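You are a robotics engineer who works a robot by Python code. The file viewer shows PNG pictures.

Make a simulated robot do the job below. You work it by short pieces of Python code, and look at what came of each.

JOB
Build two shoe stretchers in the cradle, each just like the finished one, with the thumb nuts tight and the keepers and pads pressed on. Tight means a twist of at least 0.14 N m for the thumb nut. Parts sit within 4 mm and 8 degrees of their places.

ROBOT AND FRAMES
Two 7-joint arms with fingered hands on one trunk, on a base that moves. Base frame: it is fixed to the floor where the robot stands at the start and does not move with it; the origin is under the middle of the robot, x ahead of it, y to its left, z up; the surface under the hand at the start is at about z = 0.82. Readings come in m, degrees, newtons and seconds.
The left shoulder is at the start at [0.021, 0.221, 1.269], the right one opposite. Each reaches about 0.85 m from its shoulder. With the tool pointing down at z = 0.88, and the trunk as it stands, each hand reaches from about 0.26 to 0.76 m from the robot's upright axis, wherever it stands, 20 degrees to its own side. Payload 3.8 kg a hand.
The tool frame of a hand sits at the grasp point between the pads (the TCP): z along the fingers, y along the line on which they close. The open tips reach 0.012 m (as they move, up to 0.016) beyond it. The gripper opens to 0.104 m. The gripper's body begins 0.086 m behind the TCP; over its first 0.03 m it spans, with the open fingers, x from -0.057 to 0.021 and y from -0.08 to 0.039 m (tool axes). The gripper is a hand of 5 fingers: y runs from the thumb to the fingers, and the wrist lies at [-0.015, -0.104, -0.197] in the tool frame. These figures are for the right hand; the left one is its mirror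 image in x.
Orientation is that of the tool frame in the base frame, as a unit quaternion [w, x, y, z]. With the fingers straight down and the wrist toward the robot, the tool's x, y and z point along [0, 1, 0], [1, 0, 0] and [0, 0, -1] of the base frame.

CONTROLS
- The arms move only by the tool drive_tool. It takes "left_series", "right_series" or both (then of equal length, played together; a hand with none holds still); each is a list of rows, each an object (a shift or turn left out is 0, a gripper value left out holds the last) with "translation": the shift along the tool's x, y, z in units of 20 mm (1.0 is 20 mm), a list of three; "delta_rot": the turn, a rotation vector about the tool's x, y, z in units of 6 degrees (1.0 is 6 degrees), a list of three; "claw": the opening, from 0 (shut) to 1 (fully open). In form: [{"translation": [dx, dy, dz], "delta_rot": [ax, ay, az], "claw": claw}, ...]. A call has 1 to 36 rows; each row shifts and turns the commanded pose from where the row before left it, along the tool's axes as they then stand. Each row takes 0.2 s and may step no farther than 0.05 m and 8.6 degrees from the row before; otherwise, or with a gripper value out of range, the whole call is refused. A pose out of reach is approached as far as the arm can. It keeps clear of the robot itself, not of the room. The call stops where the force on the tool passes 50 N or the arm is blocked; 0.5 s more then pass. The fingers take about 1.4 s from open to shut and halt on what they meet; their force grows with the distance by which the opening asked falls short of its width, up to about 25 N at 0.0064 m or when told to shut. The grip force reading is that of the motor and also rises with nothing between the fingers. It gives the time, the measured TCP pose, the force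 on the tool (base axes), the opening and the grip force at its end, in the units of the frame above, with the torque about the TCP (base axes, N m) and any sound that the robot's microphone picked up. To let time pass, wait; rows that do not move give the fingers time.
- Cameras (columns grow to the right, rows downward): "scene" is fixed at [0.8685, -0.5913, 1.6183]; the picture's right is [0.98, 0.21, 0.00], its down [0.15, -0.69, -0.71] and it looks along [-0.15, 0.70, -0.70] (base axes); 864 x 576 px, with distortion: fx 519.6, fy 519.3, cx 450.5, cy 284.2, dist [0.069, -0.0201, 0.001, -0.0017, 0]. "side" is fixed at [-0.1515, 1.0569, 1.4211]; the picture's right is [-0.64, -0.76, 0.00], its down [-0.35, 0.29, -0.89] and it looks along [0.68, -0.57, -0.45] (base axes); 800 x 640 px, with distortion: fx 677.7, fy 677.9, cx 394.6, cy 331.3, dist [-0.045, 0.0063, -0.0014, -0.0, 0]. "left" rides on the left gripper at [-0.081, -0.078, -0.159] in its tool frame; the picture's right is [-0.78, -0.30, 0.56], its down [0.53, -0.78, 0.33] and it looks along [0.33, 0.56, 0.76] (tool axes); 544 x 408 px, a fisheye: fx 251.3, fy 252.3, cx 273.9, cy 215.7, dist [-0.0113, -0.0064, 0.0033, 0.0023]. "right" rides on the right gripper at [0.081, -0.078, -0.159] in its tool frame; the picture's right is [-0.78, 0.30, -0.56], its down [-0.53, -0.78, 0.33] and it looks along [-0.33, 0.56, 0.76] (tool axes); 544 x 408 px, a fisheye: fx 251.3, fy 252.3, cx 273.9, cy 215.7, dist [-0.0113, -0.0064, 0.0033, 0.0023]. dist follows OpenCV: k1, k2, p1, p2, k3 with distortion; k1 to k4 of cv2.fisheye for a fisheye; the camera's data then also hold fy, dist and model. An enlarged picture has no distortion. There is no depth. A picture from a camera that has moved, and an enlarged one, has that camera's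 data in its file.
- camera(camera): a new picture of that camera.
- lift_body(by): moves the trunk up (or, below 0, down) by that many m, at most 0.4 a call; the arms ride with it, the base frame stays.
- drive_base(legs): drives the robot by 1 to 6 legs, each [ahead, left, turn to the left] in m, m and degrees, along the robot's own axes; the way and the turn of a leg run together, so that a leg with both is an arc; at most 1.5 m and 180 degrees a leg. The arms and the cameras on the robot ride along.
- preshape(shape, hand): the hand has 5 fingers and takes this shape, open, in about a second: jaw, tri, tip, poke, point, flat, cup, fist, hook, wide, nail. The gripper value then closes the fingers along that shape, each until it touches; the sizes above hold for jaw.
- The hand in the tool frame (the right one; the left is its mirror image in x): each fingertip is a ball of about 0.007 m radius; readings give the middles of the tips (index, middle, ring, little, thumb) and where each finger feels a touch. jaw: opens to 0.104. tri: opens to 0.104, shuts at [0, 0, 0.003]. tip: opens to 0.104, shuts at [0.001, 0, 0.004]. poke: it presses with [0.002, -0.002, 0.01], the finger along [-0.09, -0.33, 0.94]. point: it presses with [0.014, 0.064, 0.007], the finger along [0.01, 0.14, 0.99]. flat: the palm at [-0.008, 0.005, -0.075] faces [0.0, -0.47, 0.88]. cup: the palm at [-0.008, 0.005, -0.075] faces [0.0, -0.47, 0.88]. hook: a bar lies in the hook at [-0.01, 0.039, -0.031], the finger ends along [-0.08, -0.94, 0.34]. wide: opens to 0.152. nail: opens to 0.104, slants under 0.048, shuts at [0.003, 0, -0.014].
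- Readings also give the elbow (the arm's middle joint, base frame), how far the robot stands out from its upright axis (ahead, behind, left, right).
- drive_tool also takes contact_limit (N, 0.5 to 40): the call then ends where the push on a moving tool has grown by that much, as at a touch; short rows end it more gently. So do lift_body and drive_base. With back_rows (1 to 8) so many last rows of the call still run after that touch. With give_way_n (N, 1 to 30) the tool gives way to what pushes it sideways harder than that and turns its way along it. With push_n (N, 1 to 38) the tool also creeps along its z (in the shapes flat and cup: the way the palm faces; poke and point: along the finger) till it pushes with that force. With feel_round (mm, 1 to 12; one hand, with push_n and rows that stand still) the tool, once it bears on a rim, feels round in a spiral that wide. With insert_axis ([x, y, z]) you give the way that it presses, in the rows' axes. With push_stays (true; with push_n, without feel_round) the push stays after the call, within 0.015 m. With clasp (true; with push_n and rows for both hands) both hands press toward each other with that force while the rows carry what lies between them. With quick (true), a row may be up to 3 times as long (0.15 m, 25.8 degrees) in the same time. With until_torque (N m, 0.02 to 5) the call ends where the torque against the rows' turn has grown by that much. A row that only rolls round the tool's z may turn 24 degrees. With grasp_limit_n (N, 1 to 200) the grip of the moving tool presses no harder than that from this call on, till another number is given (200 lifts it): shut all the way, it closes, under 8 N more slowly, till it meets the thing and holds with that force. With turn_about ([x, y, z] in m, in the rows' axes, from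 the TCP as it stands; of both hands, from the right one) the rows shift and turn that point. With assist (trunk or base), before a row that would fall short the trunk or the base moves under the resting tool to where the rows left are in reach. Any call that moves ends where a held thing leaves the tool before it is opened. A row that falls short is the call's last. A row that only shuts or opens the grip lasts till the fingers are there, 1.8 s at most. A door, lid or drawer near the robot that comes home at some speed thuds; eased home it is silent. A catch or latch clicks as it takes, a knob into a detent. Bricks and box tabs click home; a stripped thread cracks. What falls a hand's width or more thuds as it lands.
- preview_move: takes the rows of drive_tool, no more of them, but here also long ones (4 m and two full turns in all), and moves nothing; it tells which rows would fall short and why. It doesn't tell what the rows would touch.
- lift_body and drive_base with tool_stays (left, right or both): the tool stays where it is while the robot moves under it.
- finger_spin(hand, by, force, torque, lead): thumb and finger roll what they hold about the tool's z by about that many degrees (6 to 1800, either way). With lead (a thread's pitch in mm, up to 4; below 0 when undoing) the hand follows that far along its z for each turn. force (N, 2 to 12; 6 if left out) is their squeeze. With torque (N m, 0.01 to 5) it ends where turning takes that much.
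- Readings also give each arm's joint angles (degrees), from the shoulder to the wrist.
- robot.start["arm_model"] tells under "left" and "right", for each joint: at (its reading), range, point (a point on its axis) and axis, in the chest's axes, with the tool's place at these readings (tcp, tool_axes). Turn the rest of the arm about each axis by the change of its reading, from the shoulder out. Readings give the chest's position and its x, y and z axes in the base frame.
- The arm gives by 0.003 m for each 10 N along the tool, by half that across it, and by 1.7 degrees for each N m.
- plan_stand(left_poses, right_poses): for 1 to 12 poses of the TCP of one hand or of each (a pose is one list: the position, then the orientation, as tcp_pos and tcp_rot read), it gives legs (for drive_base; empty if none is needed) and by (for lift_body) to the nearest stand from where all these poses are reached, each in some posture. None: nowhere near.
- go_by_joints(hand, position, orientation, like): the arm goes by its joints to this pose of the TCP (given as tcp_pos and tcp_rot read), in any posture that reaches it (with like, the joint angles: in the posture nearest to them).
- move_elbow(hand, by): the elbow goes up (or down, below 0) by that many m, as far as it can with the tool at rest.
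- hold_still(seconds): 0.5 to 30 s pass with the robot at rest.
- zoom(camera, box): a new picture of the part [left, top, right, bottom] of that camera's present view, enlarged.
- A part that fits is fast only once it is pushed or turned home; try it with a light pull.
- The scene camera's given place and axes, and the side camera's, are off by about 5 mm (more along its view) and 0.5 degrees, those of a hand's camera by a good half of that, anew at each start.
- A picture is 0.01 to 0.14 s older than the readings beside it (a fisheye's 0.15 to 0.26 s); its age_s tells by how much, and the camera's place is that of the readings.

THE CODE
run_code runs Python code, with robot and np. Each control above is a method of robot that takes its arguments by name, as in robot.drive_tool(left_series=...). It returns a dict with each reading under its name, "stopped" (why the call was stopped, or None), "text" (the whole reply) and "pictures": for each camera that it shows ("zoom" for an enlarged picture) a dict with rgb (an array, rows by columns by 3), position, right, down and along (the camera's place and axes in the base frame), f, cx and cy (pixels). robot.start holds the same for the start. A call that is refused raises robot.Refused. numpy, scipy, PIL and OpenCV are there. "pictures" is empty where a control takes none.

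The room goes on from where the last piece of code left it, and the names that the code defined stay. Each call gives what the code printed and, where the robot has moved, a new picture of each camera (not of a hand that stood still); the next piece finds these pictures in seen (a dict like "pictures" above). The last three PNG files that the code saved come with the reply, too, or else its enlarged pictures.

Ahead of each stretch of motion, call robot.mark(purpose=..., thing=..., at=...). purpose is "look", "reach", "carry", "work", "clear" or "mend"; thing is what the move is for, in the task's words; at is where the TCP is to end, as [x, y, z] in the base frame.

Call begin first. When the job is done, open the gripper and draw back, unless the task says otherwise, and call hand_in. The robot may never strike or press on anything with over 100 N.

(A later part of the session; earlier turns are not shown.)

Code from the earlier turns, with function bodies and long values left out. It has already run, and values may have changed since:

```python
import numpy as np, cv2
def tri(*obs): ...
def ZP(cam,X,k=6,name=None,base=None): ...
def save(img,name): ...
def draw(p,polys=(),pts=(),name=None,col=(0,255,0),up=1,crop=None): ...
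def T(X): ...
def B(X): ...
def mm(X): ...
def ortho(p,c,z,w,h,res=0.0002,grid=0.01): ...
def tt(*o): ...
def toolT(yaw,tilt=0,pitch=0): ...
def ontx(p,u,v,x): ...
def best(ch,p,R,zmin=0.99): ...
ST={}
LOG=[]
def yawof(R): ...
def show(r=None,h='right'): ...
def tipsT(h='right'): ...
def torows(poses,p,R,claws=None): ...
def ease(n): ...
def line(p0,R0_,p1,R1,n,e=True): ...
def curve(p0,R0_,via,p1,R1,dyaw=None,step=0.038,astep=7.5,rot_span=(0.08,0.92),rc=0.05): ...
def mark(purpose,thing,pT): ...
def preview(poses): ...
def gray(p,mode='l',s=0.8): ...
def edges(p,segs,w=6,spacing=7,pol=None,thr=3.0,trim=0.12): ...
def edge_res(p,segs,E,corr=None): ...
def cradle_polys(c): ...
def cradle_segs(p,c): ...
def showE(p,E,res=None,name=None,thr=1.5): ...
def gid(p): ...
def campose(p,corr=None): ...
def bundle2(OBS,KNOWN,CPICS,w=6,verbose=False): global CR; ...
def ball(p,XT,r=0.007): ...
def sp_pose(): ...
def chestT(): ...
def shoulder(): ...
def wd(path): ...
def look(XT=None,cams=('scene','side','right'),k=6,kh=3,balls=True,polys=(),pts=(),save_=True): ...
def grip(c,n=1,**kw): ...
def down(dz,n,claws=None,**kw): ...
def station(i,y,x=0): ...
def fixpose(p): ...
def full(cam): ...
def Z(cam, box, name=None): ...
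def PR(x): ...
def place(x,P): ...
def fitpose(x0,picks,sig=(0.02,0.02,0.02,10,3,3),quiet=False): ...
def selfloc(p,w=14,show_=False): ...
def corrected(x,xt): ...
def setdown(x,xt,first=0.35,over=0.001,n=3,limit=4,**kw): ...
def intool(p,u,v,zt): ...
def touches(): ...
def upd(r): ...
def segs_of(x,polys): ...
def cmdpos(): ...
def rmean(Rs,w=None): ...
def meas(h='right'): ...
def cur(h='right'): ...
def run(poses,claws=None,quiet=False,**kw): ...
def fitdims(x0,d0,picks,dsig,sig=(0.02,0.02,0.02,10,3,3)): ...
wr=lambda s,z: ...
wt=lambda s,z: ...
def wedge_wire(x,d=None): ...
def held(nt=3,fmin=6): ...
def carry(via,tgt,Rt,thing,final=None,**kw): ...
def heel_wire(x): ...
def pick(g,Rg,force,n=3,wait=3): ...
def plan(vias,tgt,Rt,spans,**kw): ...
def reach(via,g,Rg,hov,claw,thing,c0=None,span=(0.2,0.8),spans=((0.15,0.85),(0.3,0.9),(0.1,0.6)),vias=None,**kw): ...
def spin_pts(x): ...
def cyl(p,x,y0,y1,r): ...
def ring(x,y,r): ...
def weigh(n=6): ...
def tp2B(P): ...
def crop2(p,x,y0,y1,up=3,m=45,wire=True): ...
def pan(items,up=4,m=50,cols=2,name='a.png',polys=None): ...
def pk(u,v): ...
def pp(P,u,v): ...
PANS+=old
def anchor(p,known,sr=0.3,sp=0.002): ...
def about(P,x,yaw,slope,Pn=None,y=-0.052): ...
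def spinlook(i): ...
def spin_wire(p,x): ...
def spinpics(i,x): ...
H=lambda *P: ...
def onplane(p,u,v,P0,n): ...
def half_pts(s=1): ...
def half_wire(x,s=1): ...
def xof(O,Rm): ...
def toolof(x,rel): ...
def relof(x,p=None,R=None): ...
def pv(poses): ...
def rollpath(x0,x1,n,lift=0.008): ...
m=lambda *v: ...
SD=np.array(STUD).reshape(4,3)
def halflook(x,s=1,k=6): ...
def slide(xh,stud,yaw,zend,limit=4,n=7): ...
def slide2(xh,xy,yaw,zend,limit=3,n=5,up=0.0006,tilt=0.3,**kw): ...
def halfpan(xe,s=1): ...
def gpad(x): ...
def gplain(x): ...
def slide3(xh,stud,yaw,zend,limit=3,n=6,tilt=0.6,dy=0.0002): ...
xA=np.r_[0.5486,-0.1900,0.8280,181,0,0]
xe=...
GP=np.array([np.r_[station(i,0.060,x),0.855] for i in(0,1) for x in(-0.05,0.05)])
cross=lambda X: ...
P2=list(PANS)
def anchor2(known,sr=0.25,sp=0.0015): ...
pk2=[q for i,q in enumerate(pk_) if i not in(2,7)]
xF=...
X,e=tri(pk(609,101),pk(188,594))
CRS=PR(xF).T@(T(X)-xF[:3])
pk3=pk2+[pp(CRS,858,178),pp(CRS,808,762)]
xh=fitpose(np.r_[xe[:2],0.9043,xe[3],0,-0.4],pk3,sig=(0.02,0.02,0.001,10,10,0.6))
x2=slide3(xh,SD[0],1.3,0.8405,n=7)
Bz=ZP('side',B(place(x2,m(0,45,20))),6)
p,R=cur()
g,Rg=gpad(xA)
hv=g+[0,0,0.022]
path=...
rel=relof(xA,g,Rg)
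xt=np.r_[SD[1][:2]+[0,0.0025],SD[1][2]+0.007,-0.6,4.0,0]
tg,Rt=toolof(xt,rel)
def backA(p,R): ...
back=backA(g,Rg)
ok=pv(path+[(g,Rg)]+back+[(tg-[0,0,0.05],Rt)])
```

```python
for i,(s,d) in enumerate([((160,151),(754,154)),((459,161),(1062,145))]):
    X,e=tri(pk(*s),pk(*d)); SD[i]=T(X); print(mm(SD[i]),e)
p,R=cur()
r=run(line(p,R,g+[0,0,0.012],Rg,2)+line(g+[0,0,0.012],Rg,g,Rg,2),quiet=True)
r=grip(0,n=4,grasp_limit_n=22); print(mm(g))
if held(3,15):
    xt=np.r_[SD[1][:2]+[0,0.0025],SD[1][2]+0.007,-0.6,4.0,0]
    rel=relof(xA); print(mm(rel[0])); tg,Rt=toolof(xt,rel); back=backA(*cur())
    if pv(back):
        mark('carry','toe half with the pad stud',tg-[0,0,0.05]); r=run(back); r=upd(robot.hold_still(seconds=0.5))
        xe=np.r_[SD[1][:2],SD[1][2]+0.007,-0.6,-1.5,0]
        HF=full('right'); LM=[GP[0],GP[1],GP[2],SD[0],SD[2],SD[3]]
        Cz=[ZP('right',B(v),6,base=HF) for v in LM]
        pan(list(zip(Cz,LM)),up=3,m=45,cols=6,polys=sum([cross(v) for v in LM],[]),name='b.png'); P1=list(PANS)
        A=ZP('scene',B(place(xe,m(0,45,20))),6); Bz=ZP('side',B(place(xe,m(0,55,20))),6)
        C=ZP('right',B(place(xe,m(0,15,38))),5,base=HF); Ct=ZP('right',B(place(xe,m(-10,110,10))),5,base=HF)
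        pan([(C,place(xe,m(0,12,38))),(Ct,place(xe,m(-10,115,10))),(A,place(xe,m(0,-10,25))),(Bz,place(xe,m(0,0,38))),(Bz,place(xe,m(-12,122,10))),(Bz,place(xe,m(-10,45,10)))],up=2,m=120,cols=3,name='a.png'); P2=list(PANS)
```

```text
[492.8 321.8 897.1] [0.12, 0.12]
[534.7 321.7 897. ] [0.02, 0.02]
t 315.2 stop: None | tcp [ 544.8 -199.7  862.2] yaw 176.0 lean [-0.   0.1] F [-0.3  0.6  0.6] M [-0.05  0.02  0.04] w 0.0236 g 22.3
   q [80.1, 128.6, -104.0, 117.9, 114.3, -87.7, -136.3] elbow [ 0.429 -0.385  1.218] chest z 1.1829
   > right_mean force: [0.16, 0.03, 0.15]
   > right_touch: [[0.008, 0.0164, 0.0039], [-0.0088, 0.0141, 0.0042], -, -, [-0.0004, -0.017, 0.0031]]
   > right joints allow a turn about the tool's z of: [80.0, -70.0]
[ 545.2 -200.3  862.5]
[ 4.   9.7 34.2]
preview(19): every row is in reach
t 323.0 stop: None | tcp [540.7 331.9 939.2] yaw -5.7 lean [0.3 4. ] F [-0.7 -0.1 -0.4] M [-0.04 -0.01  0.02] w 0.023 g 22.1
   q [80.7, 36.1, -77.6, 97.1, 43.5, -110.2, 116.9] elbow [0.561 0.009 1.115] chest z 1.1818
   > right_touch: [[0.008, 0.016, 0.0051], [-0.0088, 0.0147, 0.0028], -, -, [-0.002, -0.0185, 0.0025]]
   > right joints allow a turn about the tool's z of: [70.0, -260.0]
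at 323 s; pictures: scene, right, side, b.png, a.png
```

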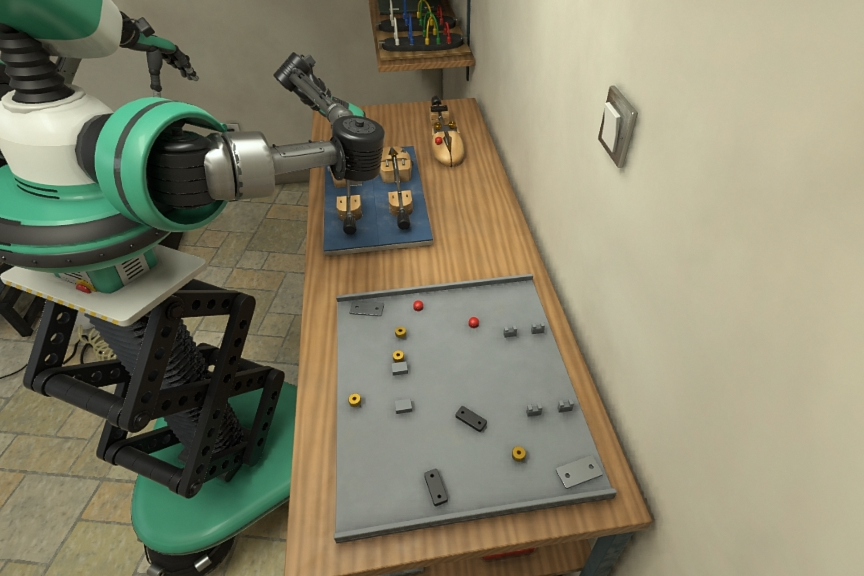

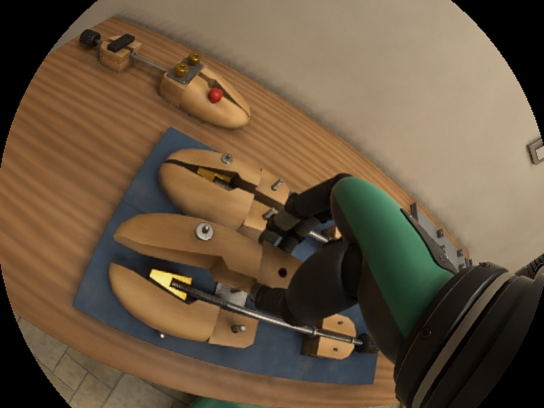

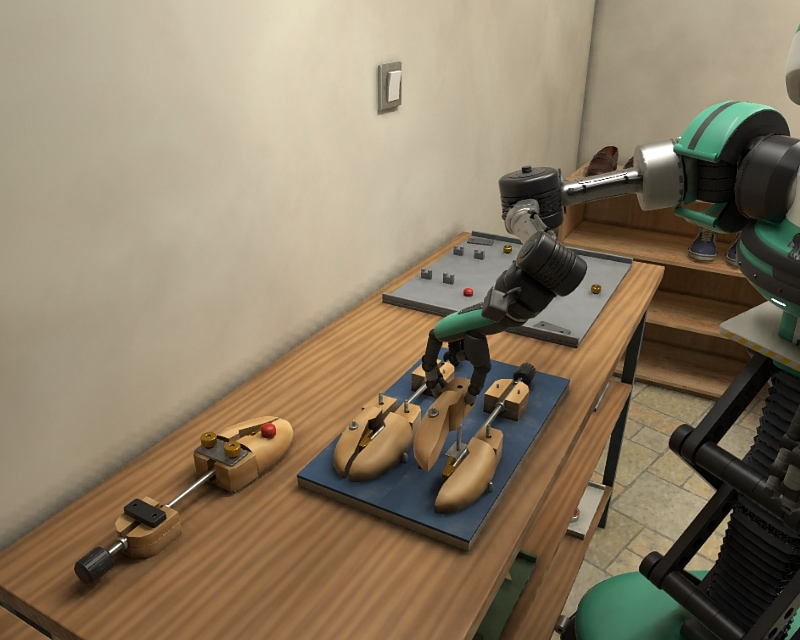

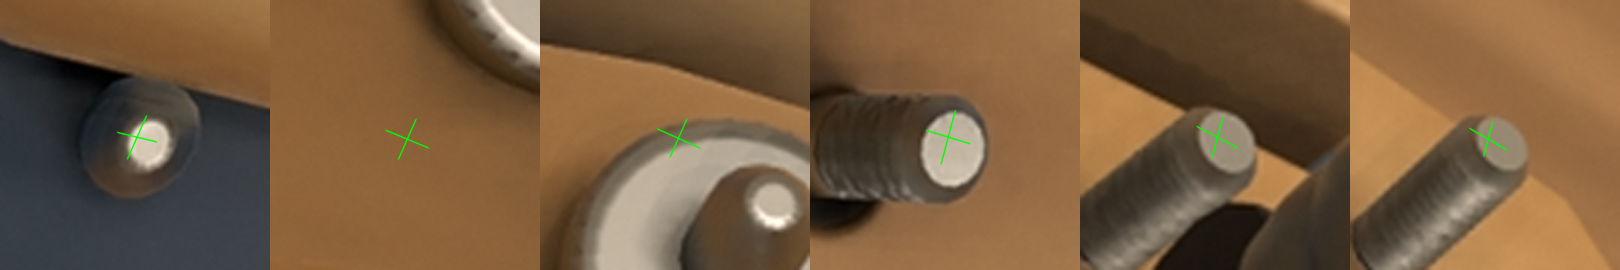

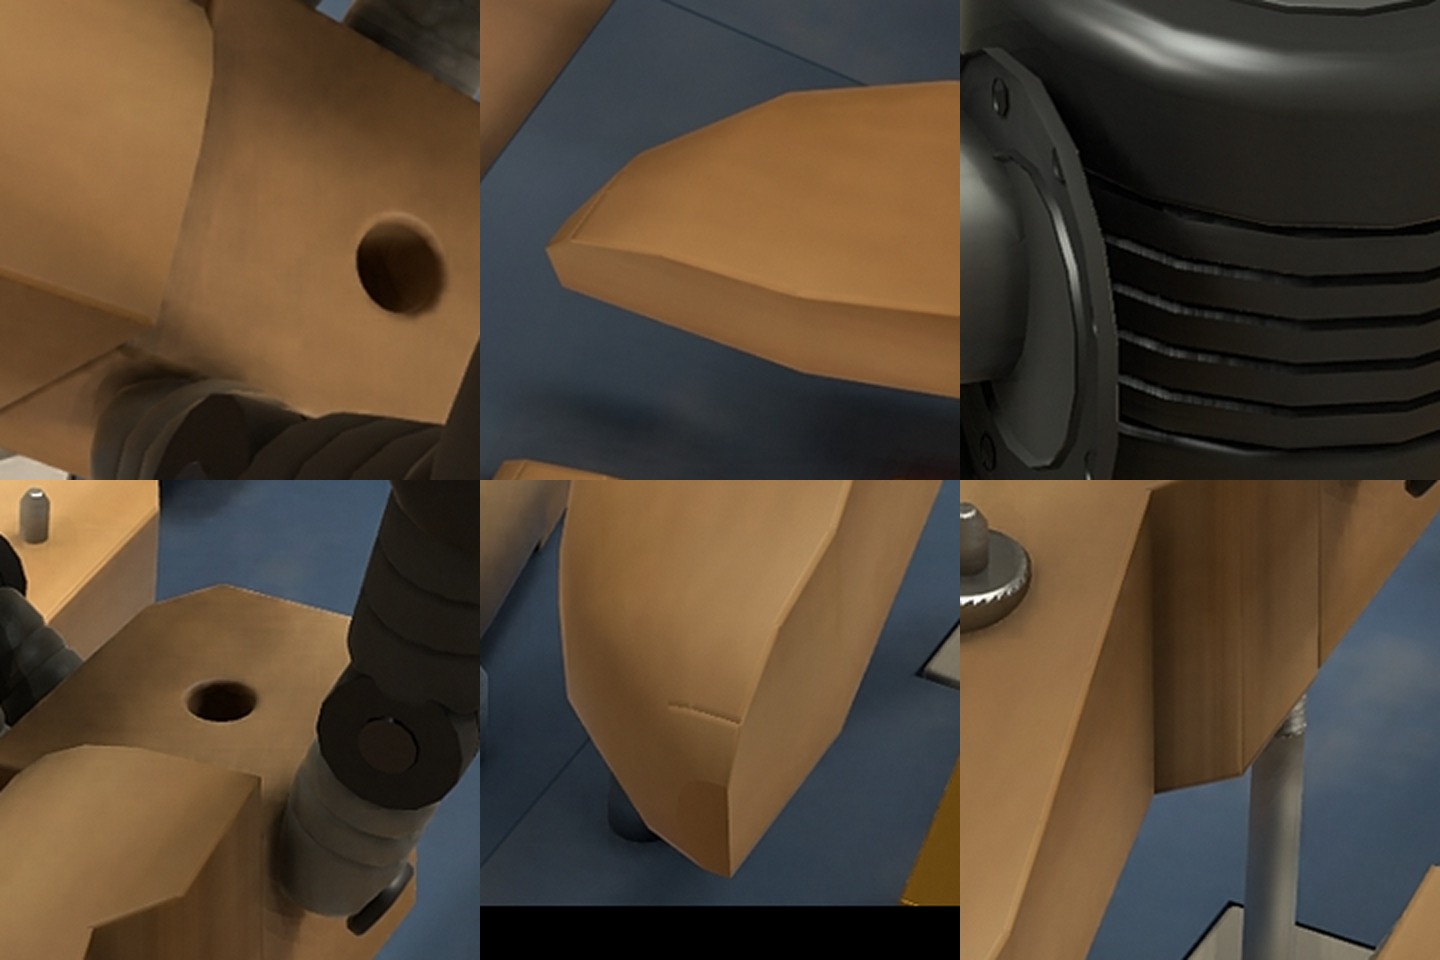

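```python
PANS[:]=P1
anchor2([(GP[0],*pk(150,144)),(SD[0],*pk(953,148)),(SD[2],*pk(1227,141)),(SD[3],*pk(1503,143))])
PANS[:]=P2
cr=CRS*[-1,1,1]
pk_=[pp(m(0,0,38),401,265),pp(m(-14.4,21.9,45.7),157,324),pp(cr,573,241),pp(m(-17.7,131,0),562,285),pp(m(0,0,38),223,700),pp(m(10.3,-22,38),221,584),pp(m(-14.4,21.9,45.7),260,777),pp(cr,741,724),pp(m(-17.7,131,0),731,877),pp(m(-14.3,21.7,0),1318,668),pp(m(-14.4,42.3,0),1242,775),pp(m(-7.2,49,0),1155,795)]
xh=fitpose(xe,pk_,sig=(0.02,0.02,0.002,10,10,2))
print('mouth - stud',mm(xh[:3]-SD[1]),'toe',mm(place(xh,m(-17.7,131,0))),np.round(relof(xh)[0]*1000,1))
print('hole',tt(pk(401,265),pk(223,700)),'step',tt(pk(157,324),pk(260,777)),'toe',tt(pk(562,285),pk(731,877)))
```

```text
anchor [-0.15 -0.27  0.05] [ 0.5 -1.1  0.4] res [-1.3 -0.4  1.2 -0.4  0.7  0.8 -0.9 -0.1]
pose [537.  319.  905.5] [-0.12 -3.89  1.46] res [-0.9  1.6 -0.5  1.  -2.4 -1.   3.   2.9 -1.1 -0.2 -1.5 -2.2 -1.  -0.5 -1.9 -1.7  0.7 -0.7 -0.3  2.4 -0.3  0.9  0.5 -0.6]
mouth - stud [ 2.3 -2.7  8.4] toe [519.5 449.7 897.1] [ 2.8 10.7 34.6]
hole (array([538. , 321.4, 943.3]), [0.26, 0.26]) step (array([523.8, 343.9, 949.8]), [0.19, 0.19]) toe (array([519.6, 450.4, 897.4]), [0.21, 0.21])
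at 323 s; pictures: none, as the robot has not moved
```

```python
x2=slide3(xh,SD[1],-0.8,0.8548,n=6,tilt=0.9,dy=0.0003)
Bz=ZP('side',B(place(x2,m(0,45,20))),6); draw(Bz,half_wire(x2,-1),name='a.png');
```

```text
preview(9): every row is in reach
t 326.2 stop: None | tcp [537.3 331.7 889.2] yaw -6.3 lean [-0.6  9.2] F [ 0.1  0.1 -1.6] M [-0.04 -0.    0.03] w 0.024 g 22.0
   q [75.6, 37.8, -80.6, 99.7, 37.4, -103.8, 123.9] elbow [ 0.564 -0.     1.096] chest z 1.1814
   > right_touch: [[0.0085, 0.0155, 0.0038], [-0.0087, 0.0138, 0.0027], -, -, [-0.0013, -0.0182, 0.0036]]
   > right joints allow a turn about the tool's z of: [60.0, -100.0]
  sole at 853.7 xy off [-0.9 -0.5]
at 326 s; pictures: scene, right, side, a.png
```

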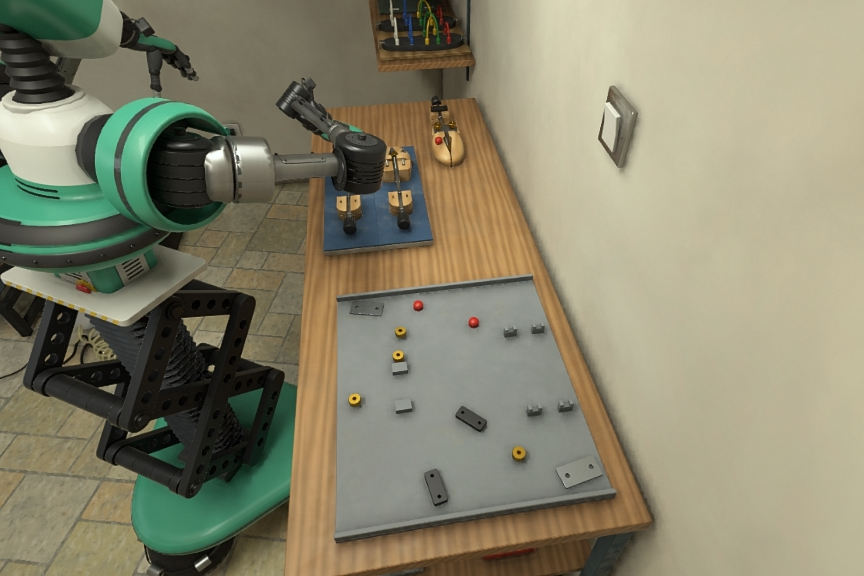

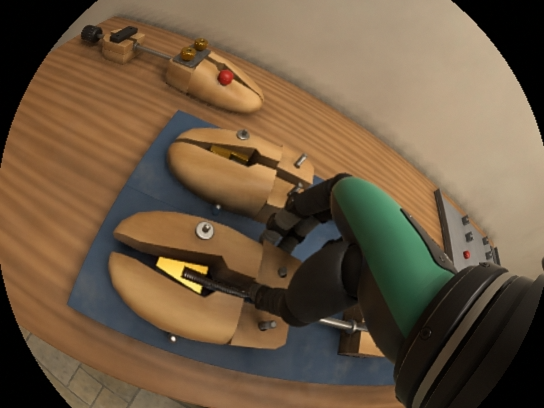

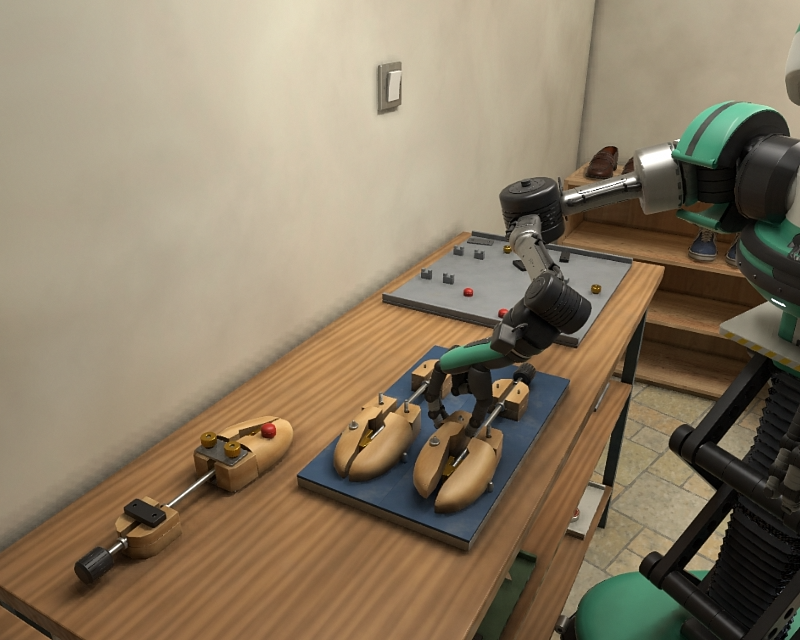

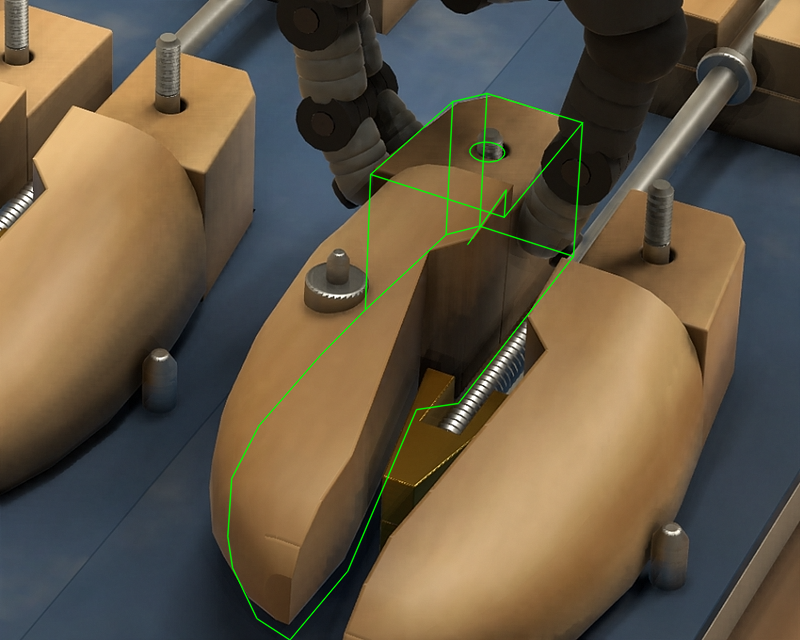

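```python
p,R=cur(); mark('clear','toe half with the pad stud',p+[0,0,0.03])
r=run([(p+[0.0008,0,0],R)],claws=[0.33],quiet=True); r=grip(0.365,n=1,quiet=True)
p,R=cur(); r=run(line(p,R,p+[0,0,0.034],toolT(0,4),3))
xF=np.r_[SD[1][:2],0.8403,-0.6,0,0]; Bz=ZP('side',B(place(xF,m(-10,45,20))),5.5); draw(Bz,half_wire(xF,-1),name='a.png')
T1=ZP('scene',B([0.539,-0.129,0.832]),6); T2=ZP('scene',B([0.8535,-0.53,0.832]),6)
save(np.hstack([ortho(T1,[0.539,-0.129],0.832,0.1,0.09,res=0.00015),ortho(T2,[0.8535,-0.535],0.832,0.1,0.09,res=0.00015)]),'b.png')
M=ZP('side',B([0.797,0.50,0.86]),5.5,'c.png')
```

```text
t 329.2 stop: None | tcp [538.6 331.6 922.8] yaw 0.0 lean [-0.  4.] F [-0.2  0.4 -0.6] M [-0.    0.02 -0.01] w 0.0379 g 0.0
   q [79.1, 38.1, -78.8, 99.9, 41.4, -105.8, 113.9] elbow [0.565 0.002 1.11 ] chest z 1.1814
   > right joints allow a turn about the tool's z of: [70.0, -260.0]
at 329 s; pictures: scene, right, side, a.png, b.png, c.png
```

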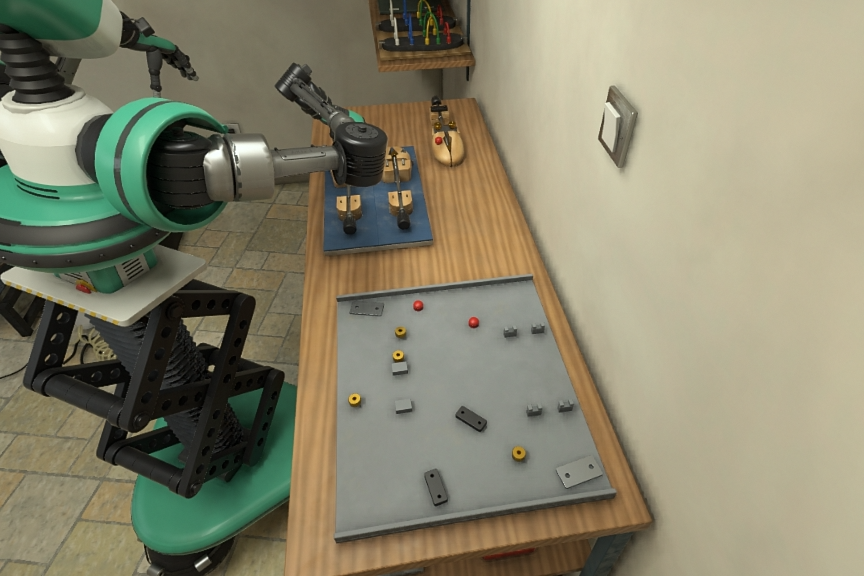

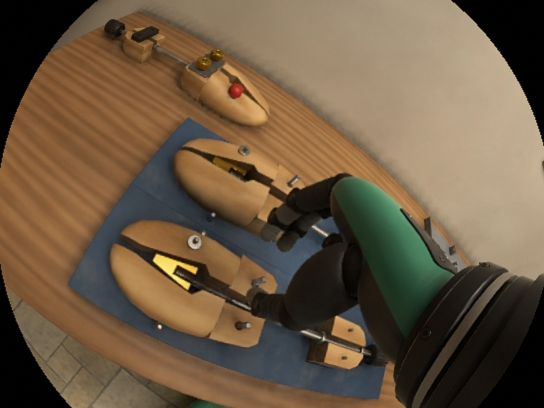

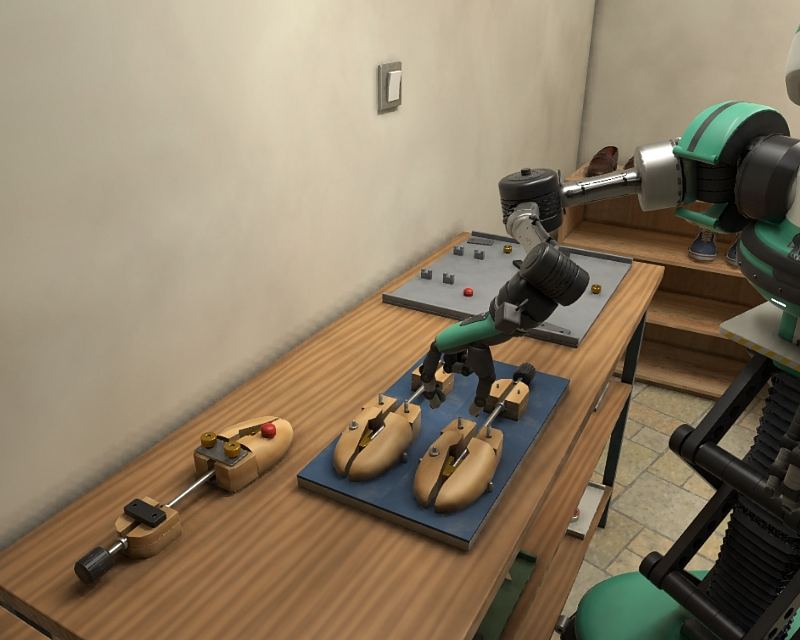

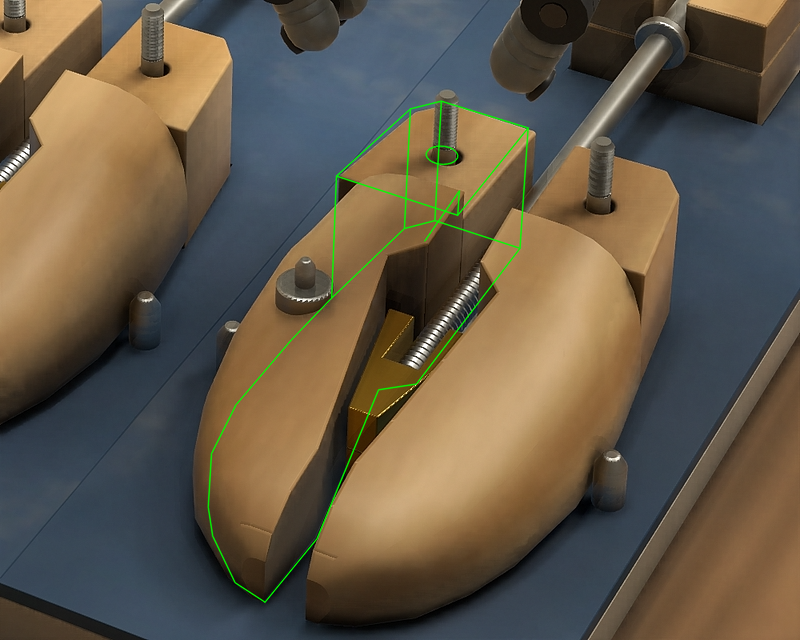

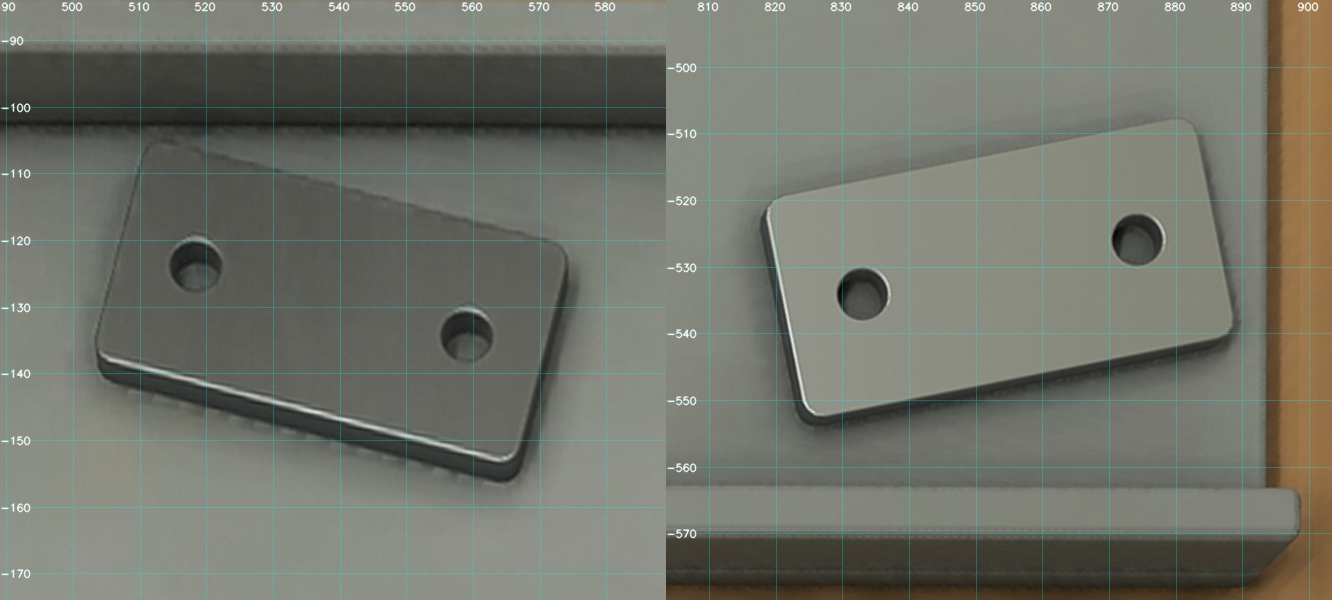

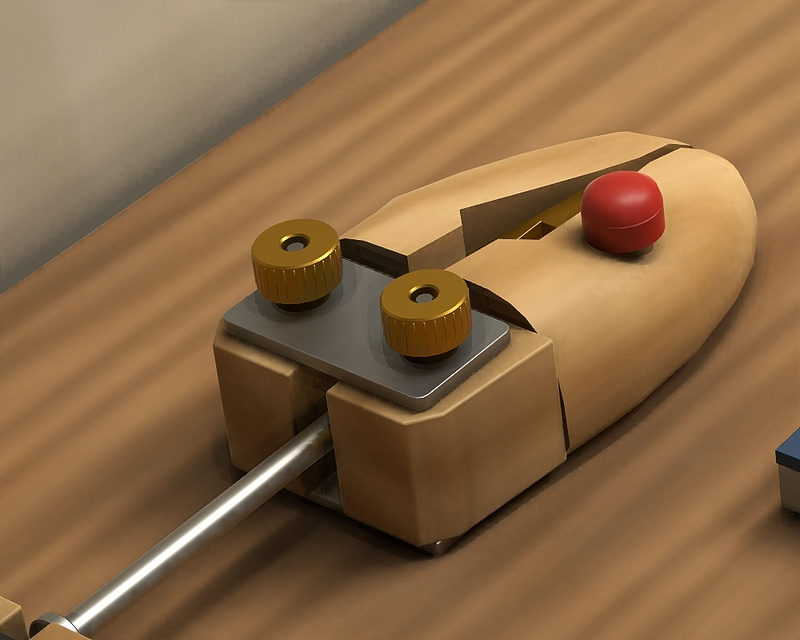

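```python
def plate_pts():
    t=np.linspace(0,2*np.pi,25); o=np.array([(-33,-17),(33,-17),(33,17),(-33,17),(-33,-17)])*0.001
    return [np.c_[o,np.zeros(5)],np.c_[o,np.zeros(5)-0.004]]+[np.c_[s*0.021+0.004*np.cos(t),0.004*np.sin(t),0*t] for s in(-1,1)]
def plate_wire(x): return [B(place(x,P)) for P in plate_pts()]
xP1=np.r_[0.5388,-0.1290,0.8320,-14.4,0,0]; xP2=np.r_[0.8536,-0.5299,0.8320,11.1,0,0]
Rg=toolT(165.6); hv=xP1[:3]+[0,0,0.030]
p,R=cur()
path=curve(p,R,[p+[0.005,-0.03,0.012],[0.585,0.10,0.935],hv+[0.005,0.02,0.04]],hv,Rg,dyaw=165.6-yawof(R),rc=0.05,rot_span=(0.05,0.93),astep=8.4); print(len(path),wd(path).min())
if pv(path+[(hv-[0,0,0.035],Rg)]):
    mark('reach','top plate',xP1[:3])
    r=upd(robot.preshape(shape='nail',hand='right')); n=len(path)
    r=run(path+[path[-1]],claws=[0.74]*(n+1)); print(np.round(np.array(ST['right_fingertips'])*1000,1).tolist())
    L=look(hv+[0,0,0.0],k=6,kh=2.5,polys=[T(P) for P in plate_wire(xP1)])
```

```text
29 0.3
preview(31): every row is in reach
t 336.7 stop: None | tcp [ 537.8 -128.6  861.6] yaw 165.6 lean [ 0.  -0.1] F [-0.8 -0.6  0.4] M [0.04 0.02 0.04] w 0.0735 g 0.0
   q [79.1, 123.0, -101.5, 121.2, 120.0, -78.8, -120.8] elbow [ 0.461 -0.37   1.212] chest z 1.1805
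   > right joints allow a turn about the tool's z of: [90.0, -100.0]
[[0.1, 45.8, 3.8], [-8.8, -3.6, -47.2], [-24.5, -6.5, -55.4], [-37.3, -8.4, -60.3], [0.9, -46.4, 3.4]]
at 337 s; pictures: scene, right, side, a.png, b.png, c.png
```

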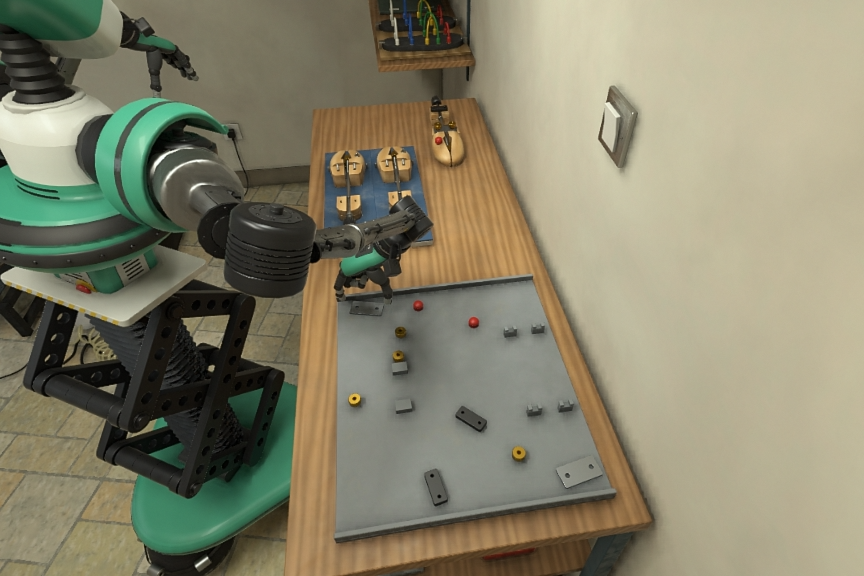

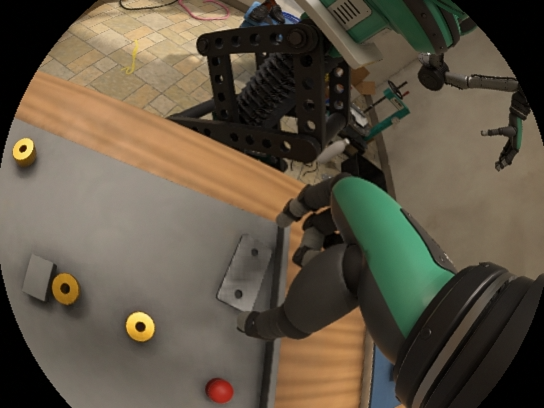

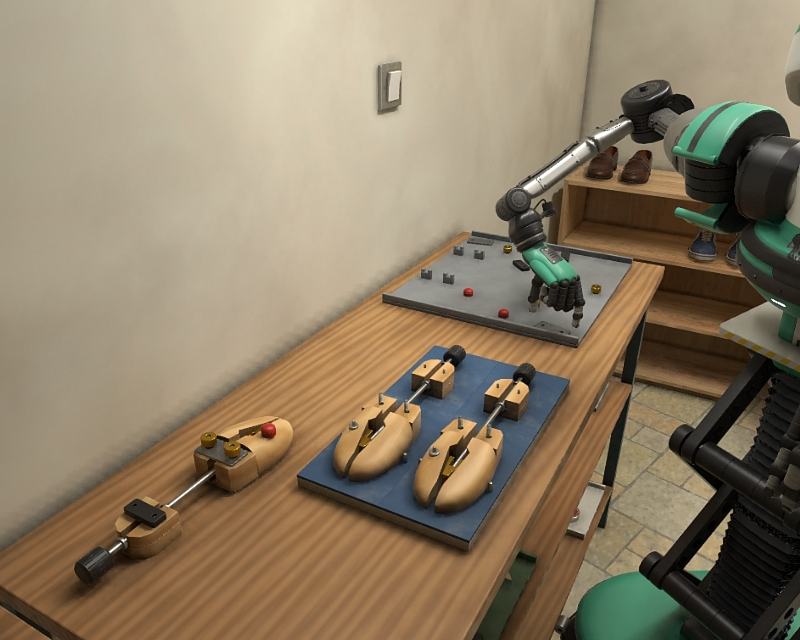

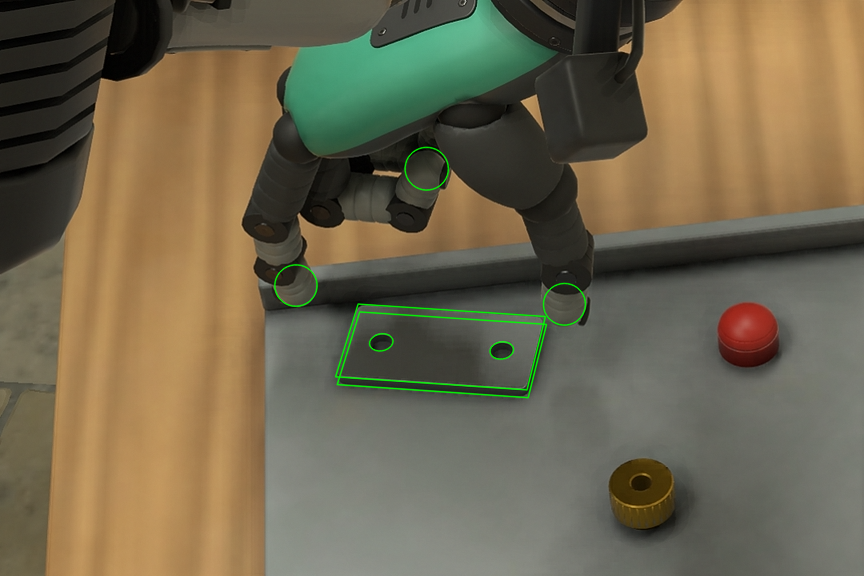

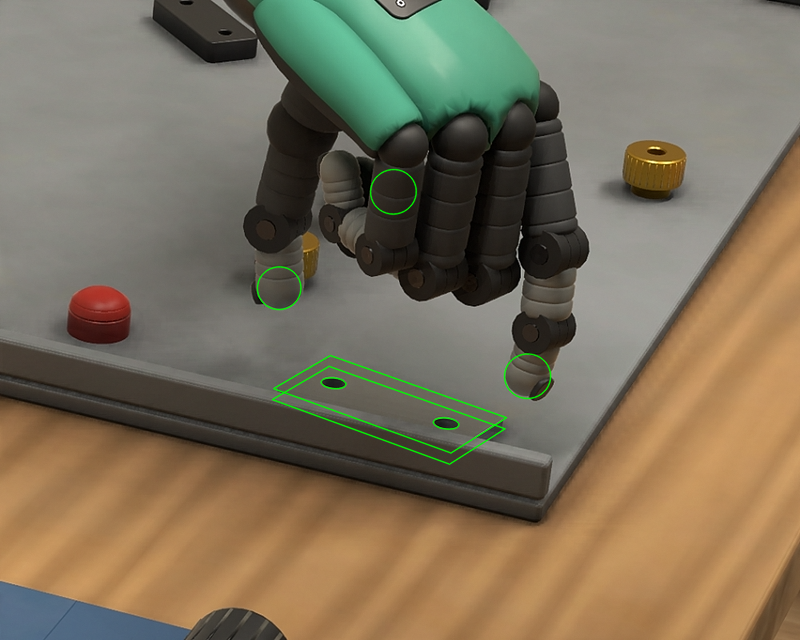

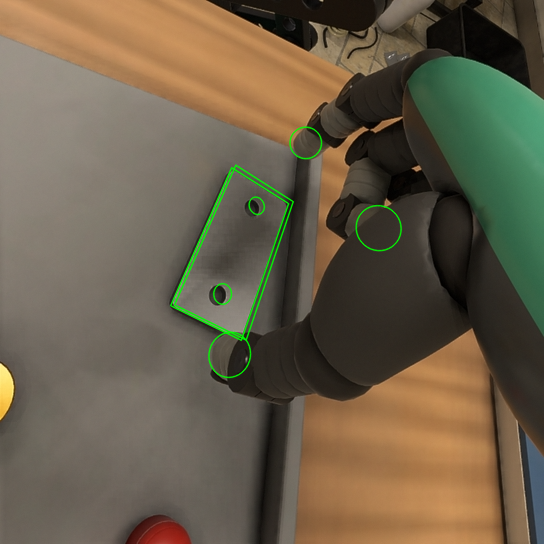

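```python
import os
show()
print(np.round(np.array(ST['right_fingertips'])*1000,1))
a=full('scene'); b=full('side'); c=full('right')
save(a['rgb'],'a.png'); save(b['rgb'],'b.png'); save(cv2.resize(c['rgb'],None,fx=2,fy=2,interpolation=cv2.INTER_CUBIC),'c.png')
print(mm(xP1[:3]),xP1[3:],mm(xP2[:3]),xP2[3:])
print([k for k in ST.keys()])
```

```text
t 336.7 stop: None | tcp [ 537.8 -128.6  861.6] yaw 165.6 lean [ 0.  -0.1] F [-0.8 -0.6  0.4] M [0.04 0.02 0.04] w 0.0735 g 0.0
   q [79.1, 123.0, -101.5, 121.2, 120.0, -78.8, -120.8] elbow [ 0.461 -0.37   1.212] chest z 1.1805
[[  0.1  45.8   3.8]
 [ -8.8  -3.6 -47.2]
 [-24.5  -6.5 -55.4]
 [-37.3  -8.4 -60.3]
 [  0.9 -46.4   3.4]]
[ 538.8 -129.   832. ] [-14.4   0.    0. ] [ 853.6 -529.9  832. ] [11.1  0.   0. ]
['stopped', 'text', 'clock', 'left_tcp_pos', 'left_tcp_rot', 'left_force', 'left_moment', 'left_gripper_width', 'left_grasp_force', 'left_shape', 'left_fingertips', 'left_joint angles', 'left_elbow', 'right_tcp_pos', 'right_tcp_rot', 'right_force', 'right_moment', 'right_gripper_width', 'right_grasp_force', 'right_shape', 'right_fingertips', 'right_joint angles', 'right_elbow', 'trunk travel left (down, up)', 'robot x, y, heading', 'stands out', 'chest position', 'chest axes', 'arm_model', "right joints allow a turn about the tool's z of", 'left_mean force', 'right_mean force', 'stopped in row 2 (right hand)', 'stopped in row 4 (right hand)', 'stopped in row 24 (right hand)', 'stopped in row 5 (right hand)']
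at 337 s; pictures: a.png, b.png, c.png
```

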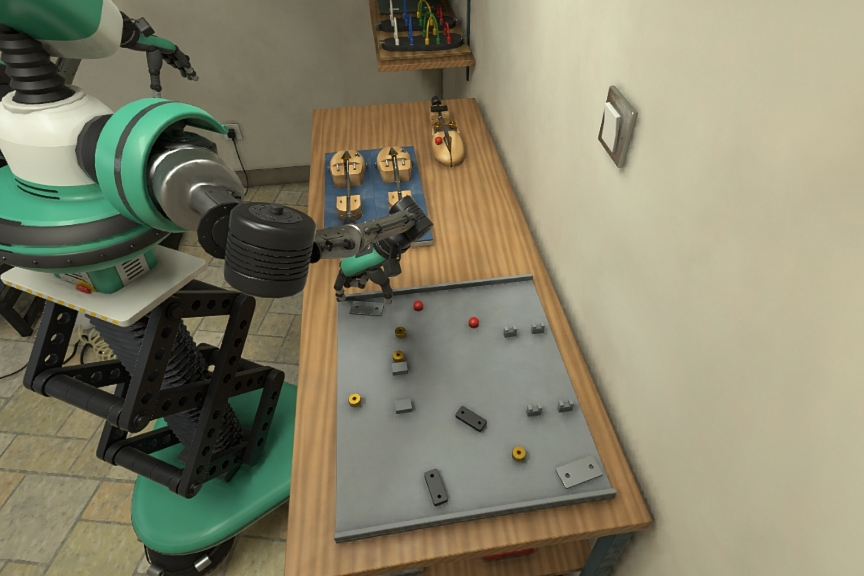

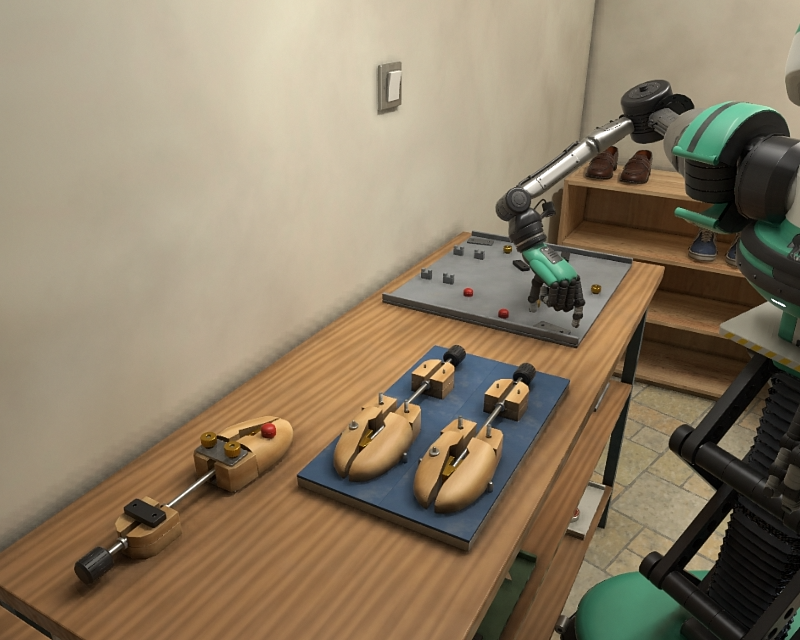

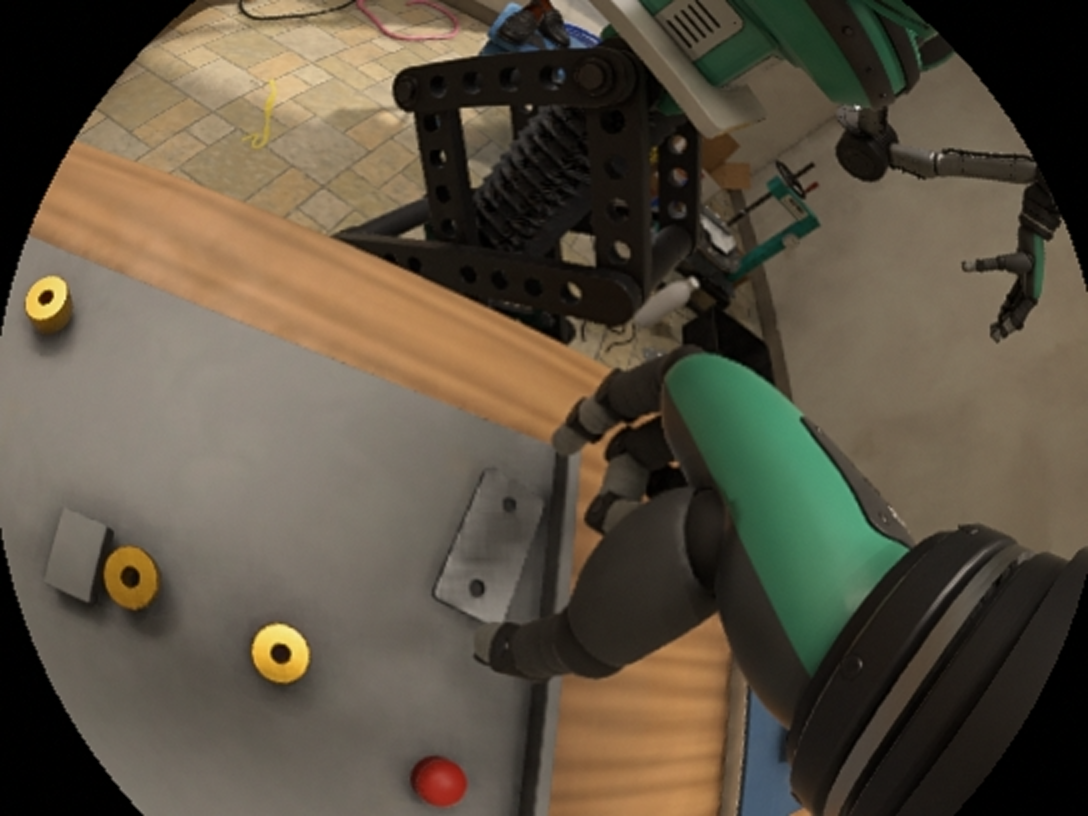

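```python
seenw=set()
for L in LOG:
    if 'nail' in str(L.get('right_shape')):
        f=np.array(L['right_fingertips'])*1000; w=round(L['right_gripper_width']*1000)
        print(L['clock'],L['right_gripper_width'],L['right_grasp_force'],np.round(f[0],1),np.round(f[4],1),np.round(f[1],1))
print(ST['right_shape']); print(ST['text'])
am=robot.start['arm_model']; print(am.keys()); print([k for k in robot.start.keys()])
```

```text
174.2 0.0925 0.0 [ 0.8 56.9  2.4] [ -0.2 -55.9   1.9] [ -9.2  -6.  -44.9]
176.9 0.0193 0.1 [  3.5  16.1 -14.3] [  3.4 -17.2 -15. ] [ -8.6  -3.6 -48.3]
178.2 0.0199 0.1 [  2.6  17.3 -13.5] [  3.3 -18.7 -14.3] [ -8.6  -3.6 -48.3]
179.1 0.0199 0.0 [  2.6  17.3 -13.5] [  3.3 -18.7 -14.3] [ -8.6  -3.6 -48.3]
179.7 0.0199 0.2 [  2.6  17.3 -13.5] [  3.3 -18.7 -14.3] [ -8.6  -3.6 -48.3]
181.8 0.0032 8.3 [  4.3   7.1 -14.6] [  3.7 -10.8 -15.5] [ -8.7  -3.6 -55.7]
182.9 0.0023 8.1 [  4.2   5.9 -13.8] [  3.3 -10.8 -14.9] [ -9.1  -3.2 -58.1]
188.0 0.0022 7.8 [  4.2   5.9 -13.8] [  3.3 -10.8 -14.9] [ -9.1  -3.2 -58.1]
189.0 0.0018 7.6 [  4.1   5.6 -12.9] [  2.3 -10.8 -15.4] [ -9.1  -3.2 -58.1]
190.3 0.0018 8.4 [  4.1   5.6 -12.9] [  2.3 -10.8 -15.4] [ -9.1  -3.2 -58.1]
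191.2 0.0018 8.0 [  4.1   5.6 -12.9] [  2.3 -10.8 -15.4] [ -9.1  -3.2 -58.1]
192.7 0.0192 0.0 [  2.9  16.8 -12.8] [  2.4 -17.8 -15.5] [ -9.6  -4.2 -48.3]
193.6 0.0192 0.0 [  2.9  16.8 -12.8] [  2.4 -17.8 -15.5] [ -8.4  -3.2 -47.7]
195.6 0.0192 0.0 [  2.9  16.8 -12.8] [  2.4 -17.8 -15.5] [ -8.4  -3.2 -47.7]
196.5 0.0192 0.1 [  2.9  16.8 -12.8] [  2.4 -17.8 -15.5] [ -8.4  -3.2 -47.7]
197.3 0.0192 0.1 [  2.9  16.8 -12.8] [  2.4 -17.8 -15.5] [ -8.4  -3.2 -47.7]
203.6 0.0192 0.0 [  2.9  16.8 -12.8] [  2.4 -17.8 -15.5] [ -8.4  -3.2 -47.7]
204.8 0.0151 0.0 [  2.6  14.8 -14.4] [  3.6 -14.8 -14.8] [ -8.4  -3.2 -47.7]
206.8 0.0033 7.9 [  4.1   6.  -13.2] [  3.2 -11.1 -15.6] [ -7.8  -4.7 -56.4]
208.1 0.002 8.2 [  4.1   6.  -13.2] [  2.9 -11.5 -14.9] [ -8.2  -3.2 -59.1]
210.1 0.002 8.0 [  4.1   6.  -13.2] [  2.9 -11.5 -14.9] [ -8.2  -3.2 -59.1]
217.3 0.0023 8.4 [  4.1   6.  -13.2] [  2.9 -11.5 -14.9] [ -8.2  -3.2 -59.1]
218.3 0.0023 8.1 [  4.1   6.  -13.2] [  2.9 -11.5 -14.9] [ -8.2  -3.2 -59.1]
218.8 0.0023 8.2 [  4.1   6.  -13.2] [  2.9 -11.5 -14.9] [ -8.2  -3.2 -59.1]
220.3 0.0173 0.2 [  3.7  15.7 -12.7] [  3.2 -17.7 -16. ] [ -7.5  -4.3 -47.6]
221.1 0.0173 0.1 [  3.7  15.7 -12.7] [  3.2 -17.7 -16. ] [ -8.1  -4.1 -47.1]
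222.8 0.0173 0.0 [  3.7  15.7 -12.7] [  3.2 -17.7 -16. ] [ -8.1  -4.1 -47.1]
224.0 0.0173 0.0 [  3.7  15.7 -12.7] [  3.2 -17.7 -16. ] [ -8.1  -4.1 -47.1]
230.8 0.0173 0.1 [  3.7  15.7 -12.7] [  3.2 -17.7 -16. ] [ -8.1  -4.1 -47.1]
330.1 0.0903 0.1 [-0.8 58.8  2.3] [  0.5 -58.6   0.5] [ -9.   -3.7 -42.9]
336.7 0.0735 0.0 [ 0.1 45.8  3.8] [  0.9 -46.4   3.4] [ -8.8  -3.6 -47.2]
nail
clock: 336.7
left_tcp_pos: [-0.0359, 0.4815, 1.0556]
left_tcp_rot: [-0.001, 0.093, 0.996, 0.0]
left_force: [-0.7, -0.1, -0.5]
left_moment: [-0.02, -0.02, -0.03]
left_gripper_width: 0.1035
left_grasp_force: 0.0
left_shape: jaw
left_fingertips: [[-0.0065, 0.0586, 0.0034], [0.0115, 0.0587, 0.0041], [0.0285, 0.0601, 0.0], [0.0426, 0.0576, -0.0191], [0.0, -0.0591, 0.0018]]
left_joint angles: [42.3, 41.9, -12.3, 130.5, 44.0, -111.4, 36.3]
left_elbow: [-0.2642, 0.2663, 1.0156]
right_tcp_pos: [0.5477, 0.0732, 0.8615]
right_tcp_rot: [-0.001, 0.747, -0.665, -0.001]
right_force: [-0.5, -0.8, 0.4]
right_moment: [0.03, 0.03, 0.04]
right_gripper_width: 0.0735
right_grasp_force: 0.0
right_shape: nail
right_fingertips: [[0.0001, 0.0458, 0.0038], [-0.0088, -0.0036, -0.0472], [-0.0245, -0.0065, -0.0554], [-0.0373, -0.0084, -0.0603], [0.0009, -0.0464, 0.0034]]
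right_joint angles: [79.1, 123.0, -101.5, 121.2, 120.0, -78.8, -120.8]
right_elbow: [0.5627, -0.1798, 1.2125]
right joints allow a turn about the tool's z of: [90.0, -100.0]
trunk travel left (down, up): [-0.253, 0.203]
robot x, y, heading: [0.1025, -0.0043, 79.5]
stands out: [0.527, 0.357, 0.489, 0.574]
chest position: [0.1033, -0.0013, 1.1805]
chest axes: [[0.1835, 0.9769, -0.1099], [-0.9828, 0.1846, 0.0001], [0.0204, 0.108, 0.9939]]
dict_keys(['left', 'right'])
['stopped', 'text', 'clock', 'left_tcp_pos', 'left_tcp_rot', 'left_force', 'left_moment', 'left_gripper_width', 'left_grasp_force', 'left_shape', 'left_fingertips', 'left_joint angles', 'left_elbow', 'right_tcp_pos', 'right_tcp_rot', 'right_force', 'right_moment', 'right_gripper_width', 'right_grasp_force', 'right_shape', 'right_fingertips', 'right_joint angles', 'right_elbow', 'trunk travel left (down, up)', 'robot x, y, heading', 'stands out', 'chest position', 'chest axes', 'pictures', 'arm_model']
at 337 s; pictures: none, as the robot has not moved
```

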